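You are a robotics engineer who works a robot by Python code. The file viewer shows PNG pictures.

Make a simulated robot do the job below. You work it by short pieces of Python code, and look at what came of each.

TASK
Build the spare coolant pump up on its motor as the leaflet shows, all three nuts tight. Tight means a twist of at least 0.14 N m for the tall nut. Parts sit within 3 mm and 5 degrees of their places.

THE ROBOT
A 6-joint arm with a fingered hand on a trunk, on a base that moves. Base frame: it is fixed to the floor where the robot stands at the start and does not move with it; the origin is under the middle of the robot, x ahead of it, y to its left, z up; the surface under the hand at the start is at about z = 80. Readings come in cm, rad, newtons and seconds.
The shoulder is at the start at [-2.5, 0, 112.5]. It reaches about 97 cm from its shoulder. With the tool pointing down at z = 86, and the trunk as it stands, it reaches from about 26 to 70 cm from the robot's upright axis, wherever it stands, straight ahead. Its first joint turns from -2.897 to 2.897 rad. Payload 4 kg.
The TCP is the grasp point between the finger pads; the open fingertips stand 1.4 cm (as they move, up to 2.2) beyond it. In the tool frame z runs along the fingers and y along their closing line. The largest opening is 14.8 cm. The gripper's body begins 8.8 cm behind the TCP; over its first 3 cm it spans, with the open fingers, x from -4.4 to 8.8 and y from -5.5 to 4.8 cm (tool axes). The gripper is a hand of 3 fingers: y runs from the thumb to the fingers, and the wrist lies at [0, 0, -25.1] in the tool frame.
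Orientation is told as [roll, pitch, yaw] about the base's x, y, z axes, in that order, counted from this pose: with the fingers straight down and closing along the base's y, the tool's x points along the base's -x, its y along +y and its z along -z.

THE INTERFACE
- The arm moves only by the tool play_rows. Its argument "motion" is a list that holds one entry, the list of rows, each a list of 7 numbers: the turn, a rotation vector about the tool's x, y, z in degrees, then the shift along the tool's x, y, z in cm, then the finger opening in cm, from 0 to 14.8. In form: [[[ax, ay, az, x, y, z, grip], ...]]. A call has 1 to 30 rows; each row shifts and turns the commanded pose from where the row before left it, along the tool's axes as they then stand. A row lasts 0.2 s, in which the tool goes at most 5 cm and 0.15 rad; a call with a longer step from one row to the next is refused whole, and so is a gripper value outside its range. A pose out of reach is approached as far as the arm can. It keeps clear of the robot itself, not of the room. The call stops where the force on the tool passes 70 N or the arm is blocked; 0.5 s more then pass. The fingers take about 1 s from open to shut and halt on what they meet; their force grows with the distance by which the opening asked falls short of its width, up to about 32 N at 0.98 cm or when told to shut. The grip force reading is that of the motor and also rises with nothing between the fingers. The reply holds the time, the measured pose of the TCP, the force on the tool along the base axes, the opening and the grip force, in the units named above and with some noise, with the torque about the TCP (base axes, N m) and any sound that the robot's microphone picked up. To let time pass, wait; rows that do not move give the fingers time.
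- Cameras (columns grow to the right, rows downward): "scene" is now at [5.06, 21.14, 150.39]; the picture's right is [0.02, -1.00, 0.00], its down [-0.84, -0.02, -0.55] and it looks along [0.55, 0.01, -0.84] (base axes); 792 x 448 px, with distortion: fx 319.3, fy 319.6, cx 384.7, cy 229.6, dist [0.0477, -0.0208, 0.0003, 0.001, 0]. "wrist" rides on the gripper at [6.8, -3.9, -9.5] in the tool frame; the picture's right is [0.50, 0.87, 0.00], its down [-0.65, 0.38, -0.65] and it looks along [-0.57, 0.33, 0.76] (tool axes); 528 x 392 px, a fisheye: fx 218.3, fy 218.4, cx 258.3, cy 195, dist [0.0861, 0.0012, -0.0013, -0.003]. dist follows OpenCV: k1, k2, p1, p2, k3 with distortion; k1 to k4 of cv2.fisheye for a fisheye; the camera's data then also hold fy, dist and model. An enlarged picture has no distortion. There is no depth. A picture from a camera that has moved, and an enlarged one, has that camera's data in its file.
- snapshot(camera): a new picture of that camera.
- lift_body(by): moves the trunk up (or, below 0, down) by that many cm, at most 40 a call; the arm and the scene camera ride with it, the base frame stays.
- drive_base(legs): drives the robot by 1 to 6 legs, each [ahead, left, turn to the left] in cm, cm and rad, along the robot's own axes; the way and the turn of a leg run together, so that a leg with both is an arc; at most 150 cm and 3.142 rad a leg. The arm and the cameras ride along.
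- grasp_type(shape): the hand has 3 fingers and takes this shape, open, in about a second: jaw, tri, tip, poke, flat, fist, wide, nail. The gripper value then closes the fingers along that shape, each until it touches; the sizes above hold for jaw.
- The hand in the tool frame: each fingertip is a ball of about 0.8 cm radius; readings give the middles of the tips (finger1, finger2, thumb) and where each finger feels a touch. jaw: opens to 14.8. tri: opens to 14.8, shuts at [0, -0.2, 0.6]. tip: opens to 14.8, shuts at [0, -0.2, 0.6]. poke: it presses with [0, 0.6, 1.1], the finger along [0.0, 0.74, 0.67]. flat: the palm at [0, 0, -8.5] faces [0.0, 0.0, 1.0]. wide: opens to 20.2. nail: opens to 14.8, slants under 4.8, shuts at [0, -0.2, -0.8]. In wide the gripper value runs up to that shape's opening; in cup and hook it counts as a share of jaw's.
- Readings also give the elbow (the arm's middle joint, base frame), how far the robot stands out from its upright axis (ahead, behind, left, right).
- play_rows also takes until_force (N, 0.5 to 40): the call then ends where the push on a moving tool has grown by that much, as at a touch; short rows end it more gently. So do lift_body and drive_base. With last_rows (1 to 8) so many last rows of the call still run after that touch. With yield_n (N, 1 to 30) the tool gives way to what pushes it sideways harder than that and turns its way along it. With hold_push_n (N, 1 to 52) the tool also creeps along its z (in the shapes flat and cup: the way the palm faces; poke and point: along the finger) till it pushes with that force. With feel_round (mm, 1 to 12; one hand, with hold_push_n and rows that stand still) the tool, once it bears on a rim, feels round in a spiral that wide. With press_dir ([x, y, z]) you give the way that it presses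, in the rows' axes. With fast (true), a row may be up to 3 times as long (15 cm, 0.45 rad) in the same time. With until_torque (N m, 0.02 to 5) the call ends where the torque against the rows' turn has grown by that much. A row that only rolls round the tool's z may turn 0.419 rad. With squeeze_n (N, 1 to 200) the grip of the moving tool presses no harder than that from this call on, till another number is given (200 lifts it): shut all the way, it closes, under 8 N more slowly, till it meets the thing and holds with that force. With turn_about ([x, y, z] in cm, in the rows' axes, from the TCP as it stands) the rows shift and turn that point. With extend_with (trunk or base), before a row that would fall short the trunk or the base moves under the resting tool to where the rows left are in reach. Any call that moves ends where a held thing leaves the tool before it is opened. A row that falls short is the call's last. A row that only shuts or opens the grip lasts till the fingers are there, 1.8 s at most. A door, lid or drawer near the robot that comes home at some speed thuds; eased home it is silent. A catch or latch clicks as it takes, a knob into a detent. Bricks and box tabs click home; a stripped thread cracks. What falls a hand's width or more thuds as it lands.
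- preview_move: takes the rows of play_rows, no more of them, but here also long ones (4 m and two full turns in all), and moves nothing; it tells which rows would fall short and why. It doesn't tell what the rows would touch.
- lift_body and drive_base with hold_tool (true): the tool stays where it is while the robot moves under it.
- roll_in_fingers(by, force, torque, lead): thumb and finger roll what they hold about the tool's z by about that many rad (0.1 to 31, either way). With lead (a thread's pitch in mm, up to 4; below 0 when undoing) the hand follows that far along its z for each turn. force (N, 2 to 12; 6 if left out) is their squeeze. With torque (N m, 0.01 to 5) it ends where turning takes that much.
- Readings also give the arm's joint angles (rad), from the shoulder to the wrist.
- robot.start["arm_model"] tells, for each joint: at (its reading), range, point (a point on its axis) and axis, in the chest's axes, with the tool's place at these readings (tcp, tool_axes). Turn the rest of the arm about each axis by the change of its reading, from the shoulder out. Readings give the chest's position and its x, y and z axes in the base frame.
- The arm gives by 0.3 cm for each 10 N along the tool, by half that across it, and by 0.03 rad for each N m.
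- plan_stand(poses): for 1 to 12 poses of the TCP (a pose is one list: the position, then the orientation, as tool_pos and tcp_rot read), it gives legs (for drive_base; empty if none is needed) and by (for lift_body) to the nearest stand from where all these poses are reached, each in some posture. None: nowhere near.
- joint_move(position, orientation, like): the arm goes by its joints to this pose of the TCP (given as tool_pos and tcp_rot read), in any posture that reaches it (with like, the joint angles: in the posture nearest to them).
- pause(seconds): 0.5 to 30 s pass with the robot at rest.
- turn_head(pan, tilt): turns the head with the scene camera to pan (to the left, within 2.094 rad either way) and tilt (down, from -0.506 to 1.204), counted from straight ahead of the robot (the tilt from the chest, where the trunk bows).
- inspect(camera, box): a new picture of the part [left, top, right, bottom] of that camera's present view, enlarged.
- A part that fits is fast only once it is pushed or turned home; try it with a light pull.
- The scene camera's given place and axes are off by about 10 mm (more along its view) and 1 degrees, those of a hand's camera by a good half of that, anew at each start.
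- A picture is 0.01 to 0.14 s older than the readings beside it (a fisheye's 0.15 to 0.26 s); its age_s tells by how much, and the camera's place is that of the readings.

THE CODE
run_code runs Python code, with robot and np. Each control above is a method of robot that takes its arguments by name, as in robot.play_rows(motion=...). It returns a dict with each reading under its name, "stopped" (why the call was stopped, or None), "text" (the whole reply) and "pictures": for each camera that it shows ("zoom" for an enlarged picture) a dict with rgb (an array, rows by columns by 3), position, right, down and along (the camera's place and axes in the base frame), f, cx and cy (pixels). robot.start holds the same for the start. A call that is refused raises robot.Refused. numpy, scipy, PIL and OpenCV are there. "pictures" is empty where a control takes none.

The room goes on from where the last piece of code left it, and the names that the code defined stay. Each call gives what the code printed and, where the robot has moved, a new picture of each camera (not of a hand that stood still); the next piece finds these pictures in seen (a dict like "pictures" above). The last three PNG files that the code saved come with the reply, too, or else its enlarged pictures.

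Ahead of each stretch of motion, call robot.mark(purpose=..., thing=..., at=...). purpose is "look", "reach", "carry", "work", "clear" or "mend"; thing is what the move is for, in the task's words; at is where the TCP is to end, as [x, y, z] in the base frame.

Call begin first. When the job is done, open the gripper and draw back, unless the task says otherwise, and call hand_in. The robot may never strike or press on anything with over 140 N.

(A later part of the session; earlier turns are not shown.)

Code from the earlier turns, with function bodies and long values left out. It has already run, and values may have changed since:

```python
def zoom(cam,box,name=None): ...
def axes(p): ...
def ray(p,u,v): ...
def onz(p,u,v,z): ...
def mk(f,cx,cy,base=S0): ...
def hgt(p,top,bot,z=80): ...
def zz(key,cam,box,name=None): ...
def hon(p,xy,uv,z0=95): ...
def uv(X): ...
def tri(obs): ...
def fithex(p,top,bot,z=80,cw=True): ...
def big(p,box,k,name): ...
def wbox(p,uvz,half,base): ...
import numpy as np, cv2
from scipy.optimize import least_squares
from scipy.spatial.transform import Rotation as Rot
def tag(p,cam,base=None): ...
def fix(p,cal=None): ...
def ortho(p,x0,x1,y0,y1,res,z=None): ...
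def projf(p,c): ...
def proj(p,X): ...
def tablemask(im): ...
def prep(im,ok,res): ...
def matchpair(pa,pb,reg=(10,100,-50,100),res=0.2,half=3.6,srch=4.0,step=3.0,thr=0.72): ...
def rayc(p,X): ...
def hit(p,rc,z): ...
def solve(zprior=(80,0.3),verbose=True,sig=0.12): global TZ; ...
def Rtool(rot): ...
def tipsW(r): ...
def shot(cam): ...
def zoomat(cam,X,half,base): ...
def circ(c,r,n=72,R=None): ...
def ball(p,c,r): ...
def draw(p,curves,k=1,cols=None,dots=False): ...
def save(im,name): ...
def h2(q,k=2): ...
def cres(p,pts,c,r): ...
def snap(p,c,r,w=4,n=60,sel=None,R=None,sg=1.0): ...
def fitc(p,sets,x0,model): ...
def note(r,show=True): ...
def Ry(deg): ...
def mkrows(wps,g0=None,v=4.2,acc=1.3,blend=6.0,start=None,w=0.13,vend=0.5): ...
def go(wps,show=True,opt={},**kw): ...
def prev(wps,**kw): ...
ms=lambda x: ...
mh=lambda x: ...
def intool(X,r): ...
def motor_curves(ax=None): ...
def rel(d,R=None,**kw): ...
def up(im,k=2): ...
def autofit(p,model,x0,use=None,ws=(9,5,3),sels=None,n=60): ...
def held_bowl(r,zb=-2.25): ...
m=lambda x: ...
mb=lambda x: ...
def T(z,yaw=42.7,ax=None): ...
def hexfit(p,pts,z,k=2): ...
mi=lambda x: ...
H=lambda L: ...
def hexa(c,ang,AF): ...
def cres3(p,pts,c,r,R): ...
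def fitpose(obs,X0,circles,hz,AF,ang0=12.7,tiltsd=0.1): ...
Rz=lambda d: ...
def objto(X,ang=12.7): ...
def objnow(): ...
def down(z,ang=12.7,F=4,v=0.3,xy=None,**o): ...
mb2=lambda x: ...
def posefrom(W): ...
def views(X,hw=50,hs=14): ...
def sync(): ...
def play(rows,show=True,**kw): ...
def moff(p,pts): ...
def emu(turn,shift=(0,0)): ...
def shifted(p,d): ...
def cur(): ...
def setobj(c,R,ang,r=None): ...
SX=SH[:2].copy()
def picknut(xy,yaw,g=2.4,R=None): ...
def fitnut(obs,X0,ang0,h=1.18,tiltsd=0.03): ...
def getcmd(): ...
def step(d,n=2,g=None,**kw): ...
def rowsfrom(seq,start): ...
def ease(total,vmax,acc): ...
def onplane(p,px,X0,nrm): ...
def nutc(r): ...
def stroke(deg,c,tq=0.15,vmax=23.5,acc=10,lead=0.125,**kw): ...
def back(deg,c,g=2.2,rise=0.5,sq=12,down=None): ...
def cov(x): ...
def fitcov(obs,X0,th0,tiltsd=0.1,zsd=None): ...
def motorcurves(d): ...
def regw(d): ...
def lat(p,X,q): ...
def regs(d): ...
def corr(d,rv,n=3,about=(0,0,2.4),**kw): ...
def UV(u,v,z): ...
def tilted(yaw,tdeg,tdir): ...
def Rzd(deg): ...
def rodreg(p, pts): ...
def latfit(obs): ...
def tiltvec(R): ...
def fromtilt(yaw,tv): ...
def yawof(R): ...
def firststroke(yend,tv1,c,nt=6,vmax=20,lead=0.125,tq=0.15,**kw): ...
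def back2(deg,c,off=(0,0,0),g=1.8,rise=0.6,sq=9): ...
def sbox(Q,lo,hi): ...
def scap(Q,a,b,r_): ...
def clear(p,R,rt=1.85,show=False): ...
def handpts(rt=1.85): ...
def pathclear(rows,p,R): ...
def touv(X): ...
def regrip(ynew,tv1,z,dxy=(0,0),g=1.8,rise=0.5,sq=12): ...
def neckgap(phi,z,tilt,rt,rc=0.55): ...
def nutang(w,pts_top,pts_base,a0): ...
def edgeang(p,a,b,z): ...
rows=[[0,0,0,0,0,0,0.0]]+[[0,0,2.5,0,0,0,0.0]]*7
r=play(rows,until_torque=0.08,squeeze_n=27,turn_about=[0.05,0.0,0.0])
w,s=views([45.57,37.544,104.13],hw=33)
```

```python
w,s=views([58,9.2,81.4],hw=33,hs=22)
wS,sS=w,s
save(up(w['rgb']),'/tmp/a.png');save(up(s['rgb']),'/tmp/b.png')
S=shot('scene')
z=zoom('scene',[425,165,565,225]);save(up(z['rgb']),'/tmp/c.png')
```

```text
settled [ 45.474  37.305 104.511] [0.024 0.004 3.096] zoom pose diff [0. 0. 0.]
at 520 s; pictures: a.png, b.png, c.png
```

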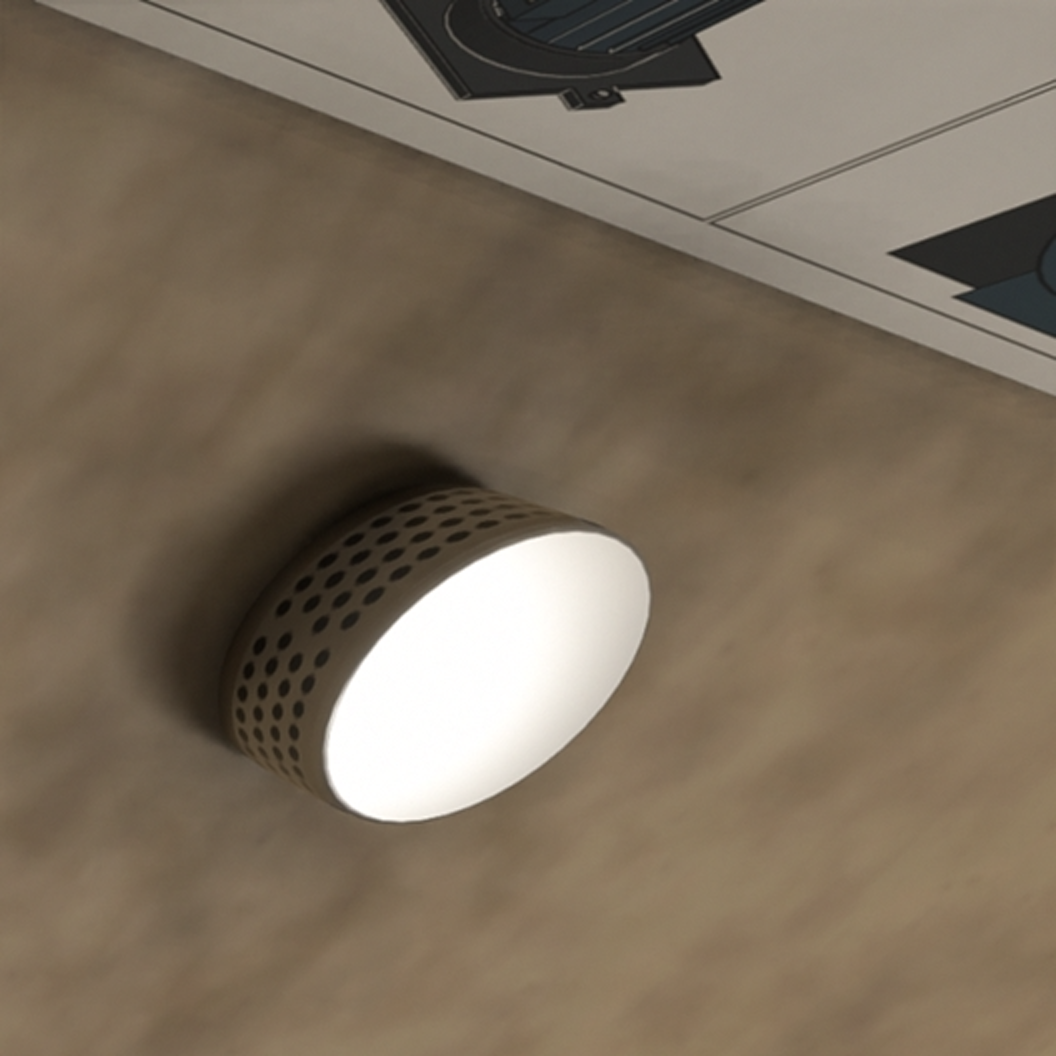

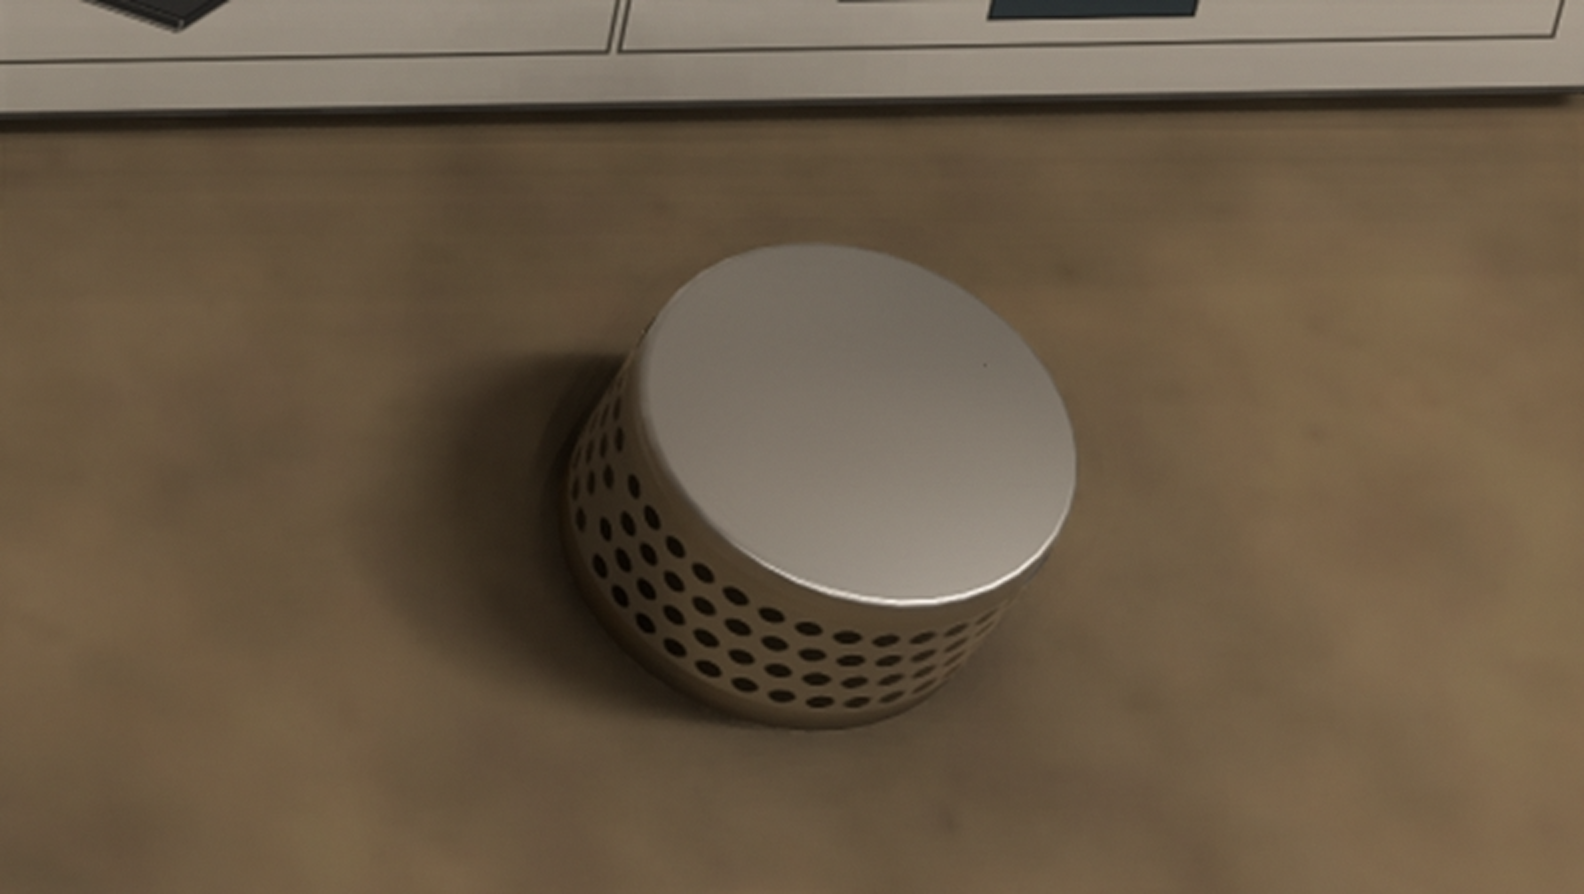

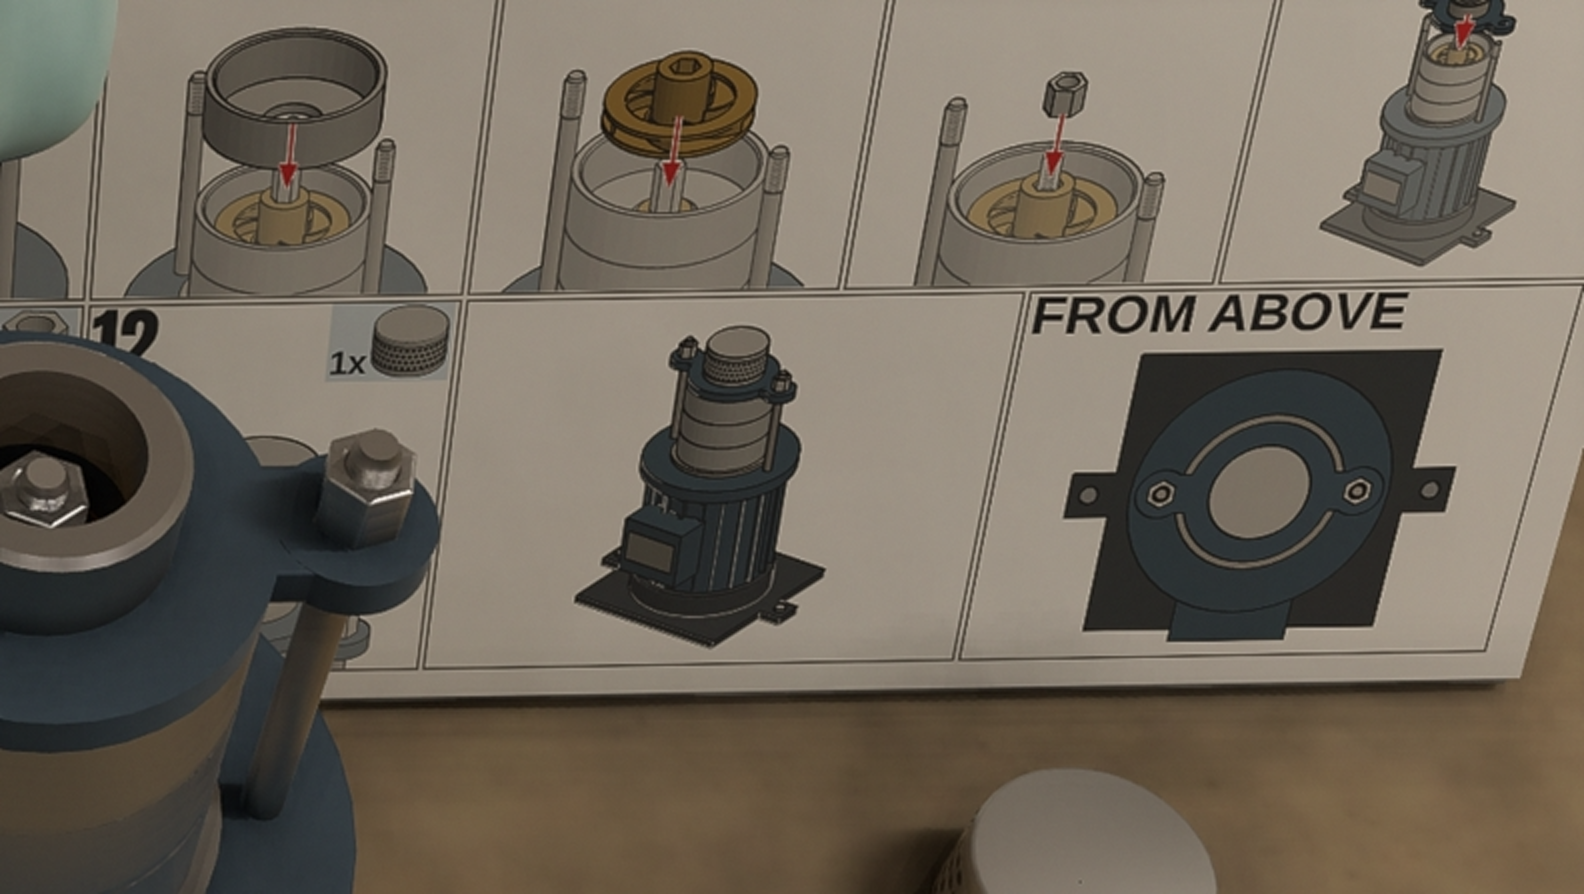

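```python
def cdist(p,c,r,pts,R=None):
    q=proj(p,circ(c,r,360,R));U=np.array(H(pts));out=[]
    cc=q.mean(0)
    for u in U:
        d=np.linalg.norm(q-u,axis=1);i=d.argmin();t=q[(i+1)%360]-q[(i-1)%360];t/=np.linalg.norm(t);n=np.array([t[1],-t[0]])
        if n@(q[i]-cc)<0:n=-n
        out.append(n@(u-q[i]))
    return out
sT=[(815,243),(1076,465),(905,604),(641,385),(1040,559),(740,548),(985,303),(680,288),(670,478),(1055,385)]
sB=[(562,505),(815,730),(620,646),(890,717),(720,712),(580,585)]
wT=[(575,531),(650,595),(600,706),(400,822),(326,755),(375,644),(470,563),(500,789),(632,549),(345,806)]
wB=[(222,700),(245,615),(330,530),(420,490),(235,752)]
def f(x):
    return cdist(sS,[x[0],x[1],80+x[3]],x[2],sT)+cdist(sS,[x[0],x[1],80],x[2],sB)+cdist(wS,[x[4],x[5],80+x[3]],x[2],wT)+[0.3*v for v in cdist(wS,[x[4],x[5],80],x[2],wB)]
so=least_squares(f,[58,9.2,2.4,2.7,58,9.2],loss='soft_l1');print(so.x,np.round(so.fun,1))
x=so.x
save(draw(wS,[circ([x[4],x[5],z],x[2]) for z in (80,80+x[3])],k=2),'/tmp/a.png');save(draw(sS,[circ([x[0],x[1],z],x[2]) for z in (80,80+x[3])],k=2),'/tmp/b.png')
print(touv(np.r_[x[:2],80]),touv(np.r_[SX[:2],80]))
```

```text
[57.48   9.028  2.508  2.989 57.153  8.61 ] [ 0.4 -0.1 -0.7  1.3  1.  -0.3  0.5  1.7  1.2  0.  -0.8  0.4  0.2  0.7  0.5 -1.2 -0.6 -0.4 -1.2 -0.3 -1.4 -0.8 -0.2 -1.4 -0.2 -0.3 -0.3  0.3 -0.1 -0.2  1.1]
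[58.1  -3.12 80.  ] [52.4  22.25 80.  ]
at 520 s; pictures: a.png, b.png
```

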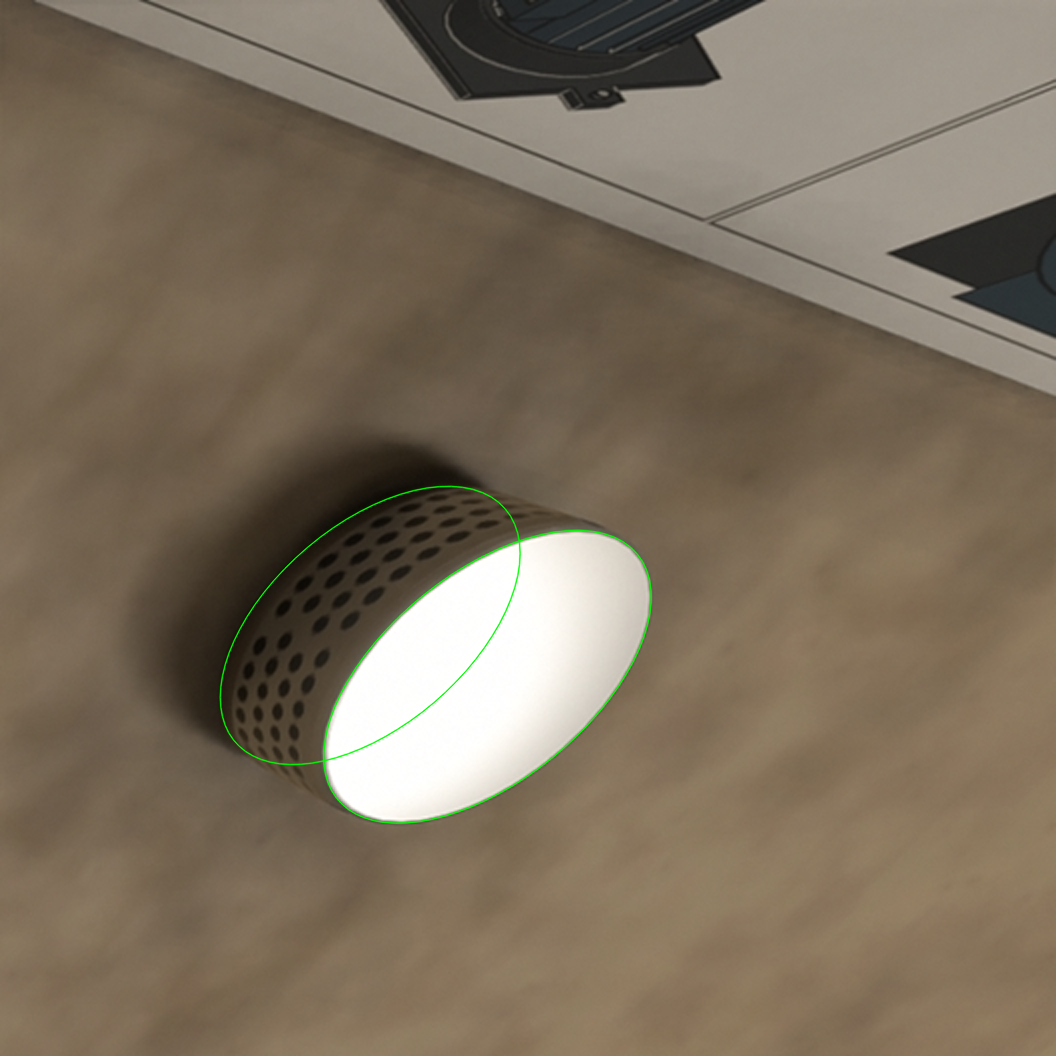

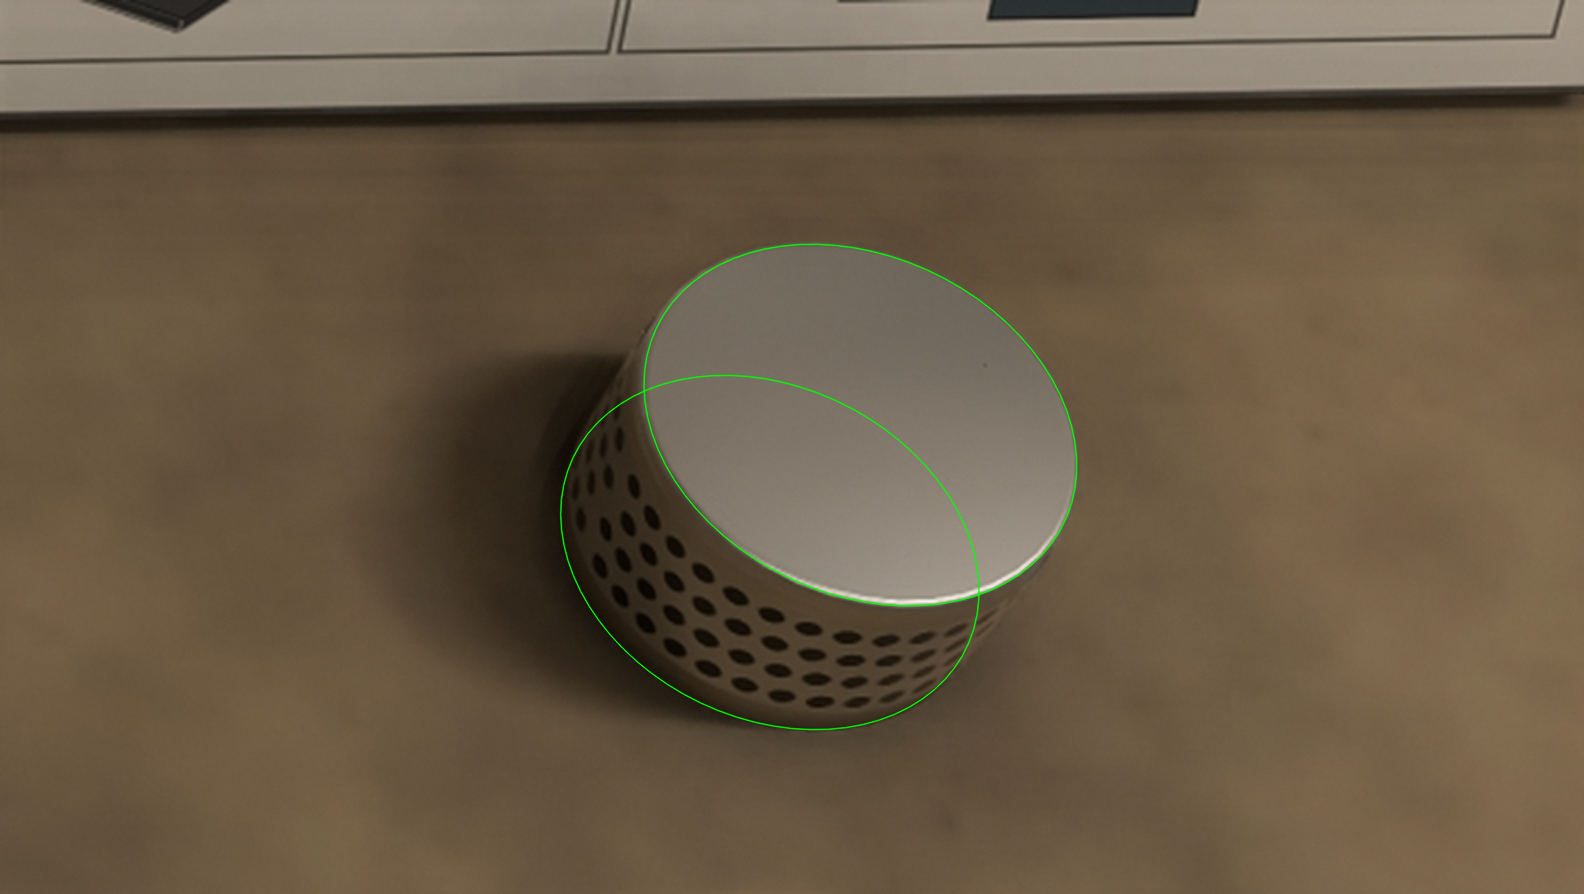

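```python
def pumpclear(p,R,rt):
    P=handpts(rt);X=p+P[:,:3]@R.T;rr=np.linalg.norm(X[:,:2]-np.array(SX)[:2],axis=1)
    def cyl(r,z): a=rr-r;b=X[:,2]-z;return np.where((a>0)&(b>0),np.hypot(a,b),np.maximum(a,b))
    return float((np.minimum(cyl(6.5,104.75),cyl(9,96))-P[:,3]).min())
def chk(rows,p,R):
    out=[]
    for row in rows:
        p=p+R@row[3:6];R=R@Rot.from_rotvec(row[:3],degrees=True).as_matrix();rt=row[6]/2+0.75
        out.append((*np.round(touv(p),1),round(yawof(R)),round(row[6],1),round(clear(p,R,rt),1),round(pumpclear(p,R,rt),1)))
    for o in out: print([float(x) for x in o])
p0,R0=getcmd()
SP=np.array([57.42,8.93]);RS=Ry(-77.3)
wp=[([p0[0],p0[1],109.5],fromtilt(-182,np.array([0.,0.5])),1.8),(UV(56,5,108.5),Ry(-115),5.5),([*SP,96],RS,7.2),([*SP,86.5],RS,7.2)]
rows=mkrows(wp,g0=1.8,start=(p0,R0),v=4.2,acc=1.0,blend=6)
chk(rows,p0,R0)
print(robot.preview_move(motion=[rows])['text'][:600])
```

```text
cmd [ 45.539  37.517 104.406] [0.025 0.003 3.088] meas-cmd [-0.066 -0.212  0.106] rms 0.028
[52.3, 27.2, 105.1, 177.0, 1.8, 18.3, -1.0]
[52.3, 27.2, 106.7, 177.0, 1.8, 19.1, 0.6]
[52.5, 26.5, 109.0, 179.0, 1.8, 20.2, 2.8]
[52.7, 24.9, 109.4, -175.0, 2.2, 20.4, 3.3]
[53.1, 22.6, 109.3, -168.0, 2.6, 20.4, 3.2]
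[53.5, 20.2, 109.2, -161.0, 3.0, 19.9, 3.1]
[53.9, 17.8, 109.1, -154.0, 3.4, 19.2, 3.0]
[54.3, 15.4, 109.0, -146.0, 3.8, 18.6, 2.9]
[54.7, 13.0, 108.9, -139.0, 4.2, 18.0, 2.8]
[55.1, 10.6, 108.8, -132.0, 4.6, 17.4, 3.5]
[55.5, 8.4, 108.4, -125.0, 5.0, 16.8, 4.9]
[55.8, 6.3, 107.7, -118.0, 5.4, 16.1, 6.3]
[56.2, 4.3, 106.4, -110.0, 5.7, 15.2, 7.9]
[56.6, 2.4, 104.5, -103.0, 6.0, 14.1, 9.3]
[57.0, 0.9, 102.2, -96.0, 6.4, 12.9, 8.2]
[57.4, -0.7, 99.8, -89.0, 6.7, 11.7, 7.9]
[57.7, -2.0, 97.3, -82.0, 7.0, 10.6, 8.4]
[58.0, -3.0, 94.2, -77.0, 7.2, 9.1, 9.3]
[58.0, -3.2, 90.8, -77.0, 7.2, 7.4, 8.4]
[58.0, -3.2, 88.4, -77.0, 7.2, 6.3, 7.4]
[58.0, -3.2, 87.0, -77.0, 7.2, 5.6, 7.1]
[58.0, -3.2, 86.5, -77.0, 7.2, 5.3, 7.0]
every row is in reach
fingertips at the last pose, as now bent (base frame): [[57.6, 9.9, 86.2], [58.1, 8.3, 86.1], [56.5, 8.7, 86.2]]
at 520 s; pictures: scene, wrist
```

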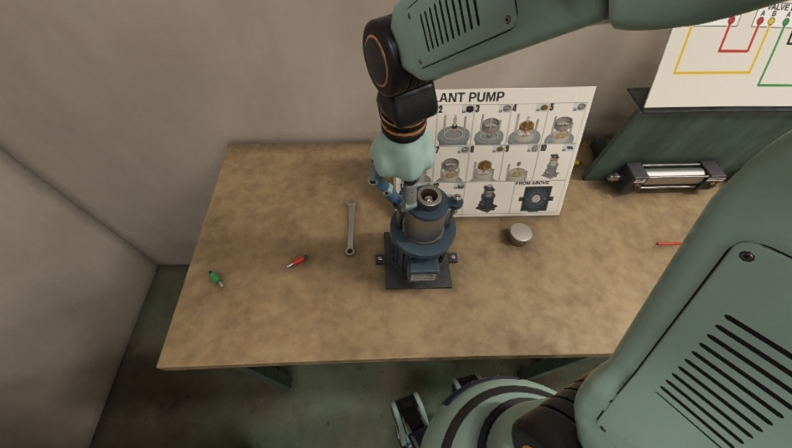

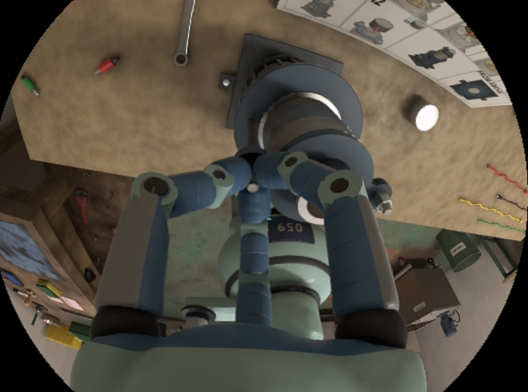

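```python
robot.mark(purpose='clear',thing='left tie-rod nut',at=[float(p0[0]),float(p0[1]),109.0])
r=play([[0,0,0,0,0,0,1.8],[0,0,0,0,0,-0.25,1.8]],squeeze_n=12)
print(nutc(r))
w,s=views([45.57,37.544,104.13],hw=45)
save(up(w['rgb']),'/tmp/c.png');wN=w
if min(nutc(r)[1])>1.45:
    p1=p0+R0@[0,0,-0.25]
    rows=mkrows(wp,g0=1.8,start=(p1,R0),v=4.2,acc=1.0,blend=6)
    robot.mark(purpose='reach',thing='strainer',at=[float(SP[0]),float(SP[1]),82.5])
    r=play(rows)
    w,s=views([*SP,82],hw=75,hs=25)
    save(draw(w,[circ([*SP,z],2.5) for z in (80,83)],k=2),'/tmp/a.png');save(draw(s,[circ([*SP,z],2.5) for z in (80,83)],k=2),'/tmp/b.png')
```

```text
t: 521.1 | tool_pos: [45.44, 37.7, 104.76] | tcp_rot: [0.023, 0.003, 3.087] | ft_force: [-0.6, 0.2, 0.1] | torque: [0.0, 0.01, 0.01] | opening: 1.79 | finger_force: 0.1 | fingertips: [[1.14, 0.49, 0.29], [-0.99, 0.63, 0.43], [0.01, -1.21, 0.37]] | touch: [[0.62, 0.45, 0.66], [-0.62, 0.28, 0.58], [0.09, -0.7, 0.52]] | joint angles: [-0.178, 0.063, 0.0, 2.054, -0.056, 0.906, 2.325] | joints allow a turn about the tool's z of: [0.698, -5.236]
   pic pose [ 45.386  37.456 104.671] [0.026 0.005 3.087]
(array([ 0.035, -0.005]), array([1.232, 1.172, 1.21 ]))
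settled [ 45.386  37.456 104.671] [0.026 0.005 3.087] zoom pose diff [0. 0. 0.]
at 521 s; pictures: scene, wrist, c.png
```

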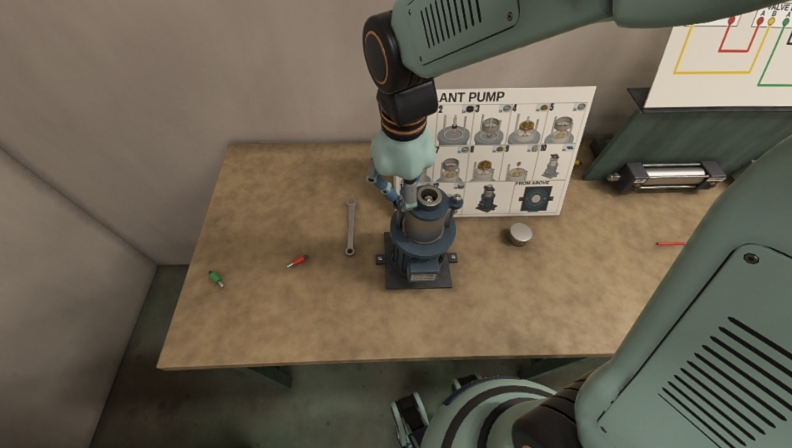

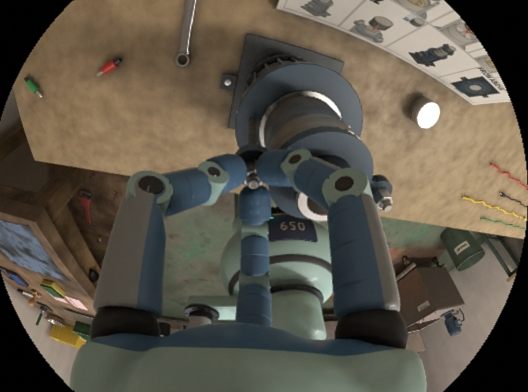

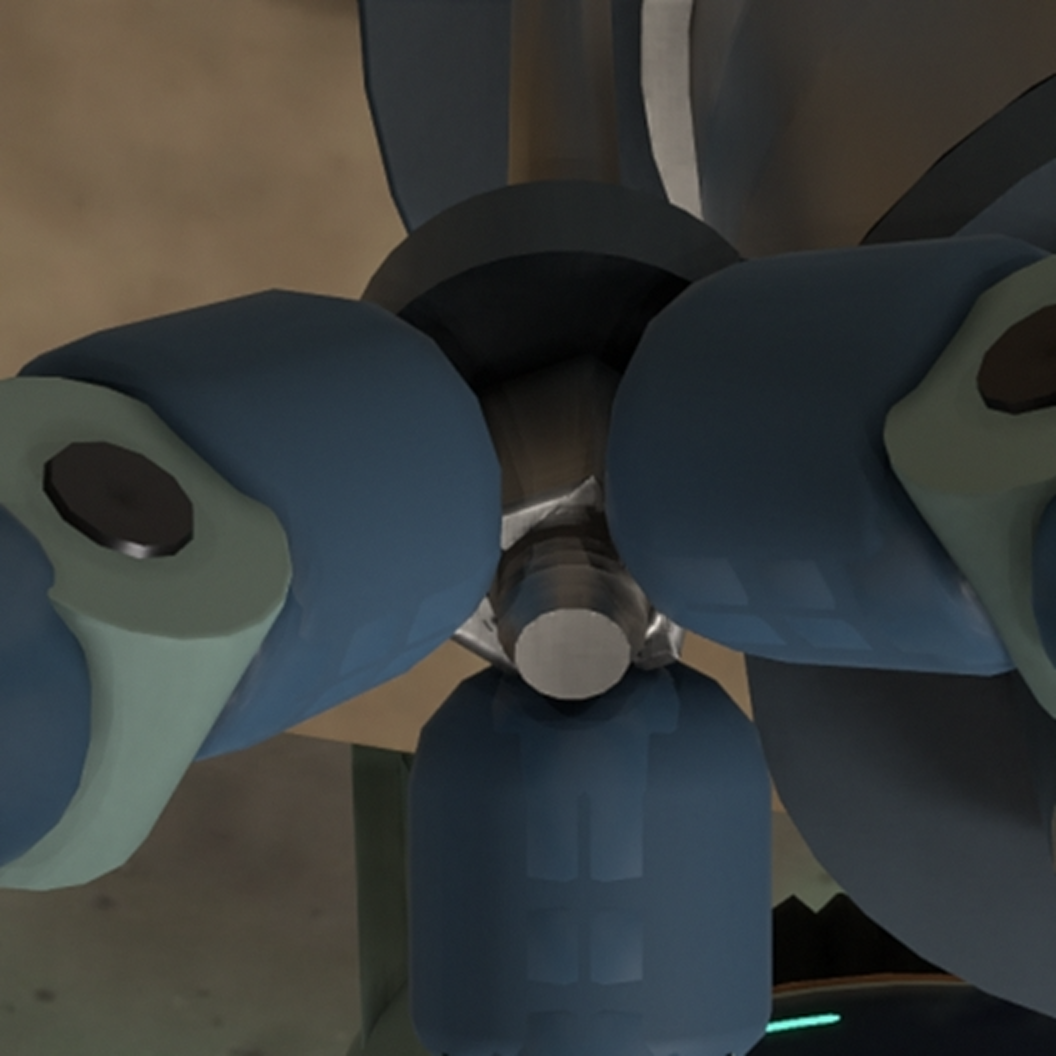

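```python
p1,R1=getcmd()
wp[0]=(wp[0][0],wp[0][1],2.8)
rows=mkrows(wp,g0=2.5,start=(p1,R1),v=4.2,acc=1.0,blend=6)
rows=[[0,0,0,0,0,0,2.5]]+rows
robot.mark(purpose='reach',thing='strainer',at=[float(SP[0]),float(SP[1]),82.5])
r=play(rows)
w,s=views([*SP,82],hw=75,hs=25)
save(draw(w,[circ([*SP,z],2.5) for z in (80,83)],k=2),'/tmp/a.png');save(draw(s,[circ([*SP,z],2.5) for z in (80,83)],k=2),'/tmp/b.png')
print(nutc(r))
```

```text
cmd [ 45.54   37.534 104.68 ] [0.026 0.003 3.088] meas-cmd [-0.154 -0.077 -0.009] rms 0.029
t: 526.2 | tool_pos: [57.38, 8.94, 86.49] | tcp_rot: [-0.003, 0.003, -1.347] | ft_force: [0.6, -0.6, 0.1] | torque: [-0.01, -0.01, 0.0] | opening: 7.13 | finger_force: 0.0 | fingertips: [[3.88, 2.19, 0.59], [-3.73, 2.17, 0.58], [0.07, -4.37, 0.62]] | joint angles: [0.599, 0.52, 0.0, 2.037, 0.166, 0.483, -0.476] | joints allow a turn about the tool's z of: [3.491, -2.443]
   pic pose [57.361  8.868 86.517] [-0.003  0.005 -1.345]
settled [57.361  8.868 86.517] [-0.003  0.005 -1.345] zoom pose diff [0. 0. 0.]
(array([0.081, 0.01 ]), array([4.455, 4.315, 4.37 ]))
at 526 s; pictures: scene, wrist, a.png, b.png
```

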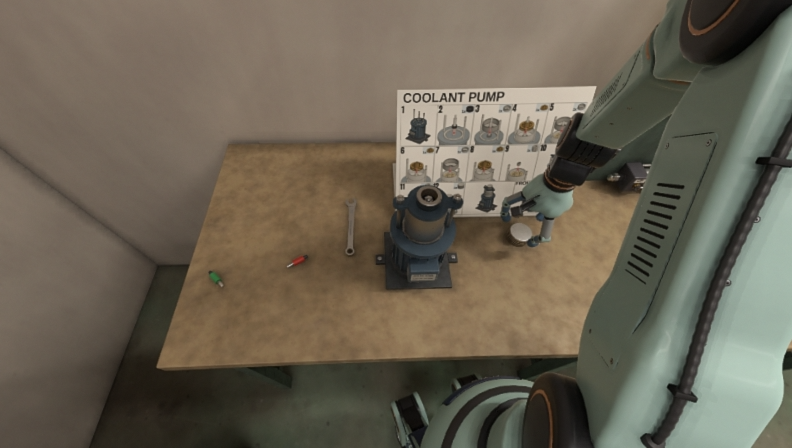

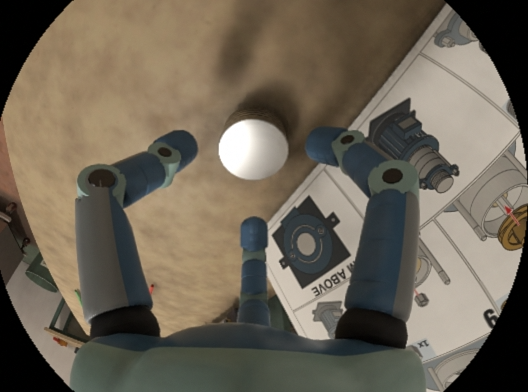

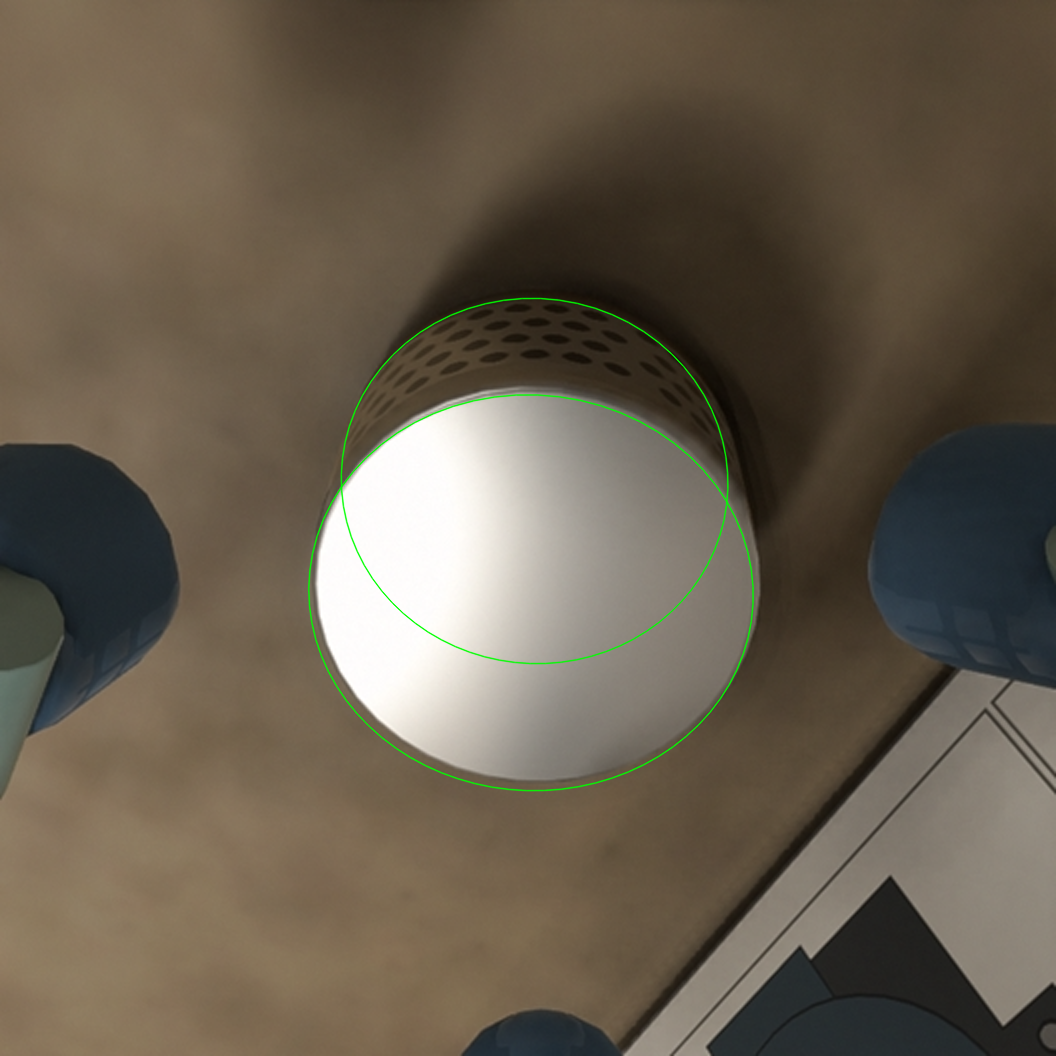

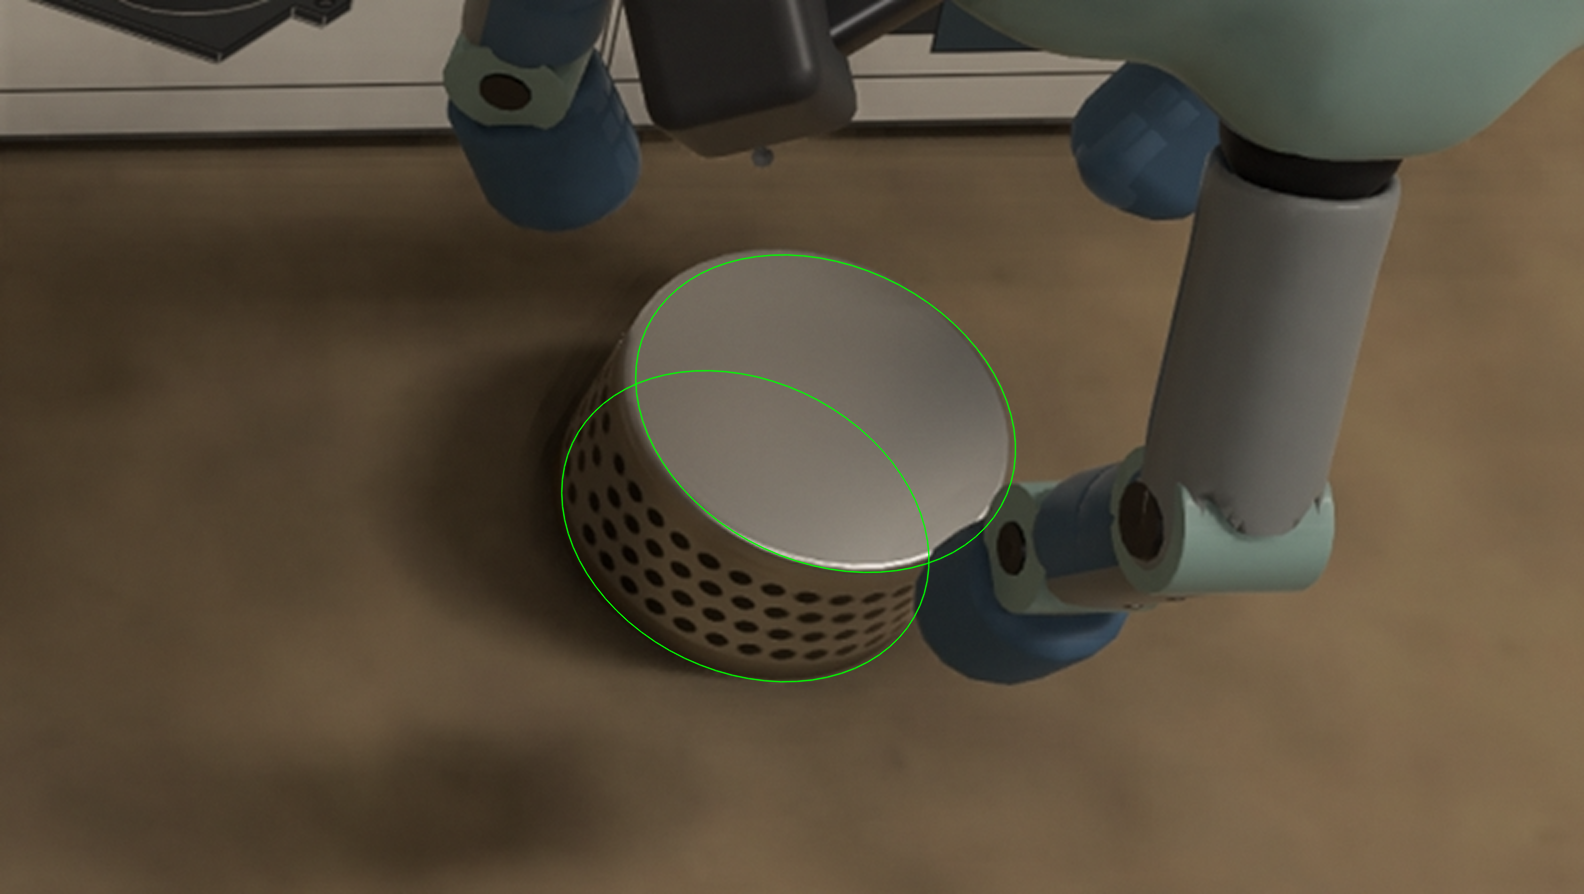

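```python
S=shot('scene');sP=fix(zoomat('scene',[*SX[:2],102],27,S))
save(up(sP['rgb']),'/tmp/a.png')
sl_=fix(zoomat('scene',[45.57,37.544,103.5],13,S));save(up(sl_['rgb']),'/tmp/b.png')
sr_=fix(zoomat('scene',[47.747,27.793,103.5],13,S));save(up(sr_['rgb']),'/tmp/c.png')
```

```text
at 526 s; pictures: a.png, b.png, c.png
```

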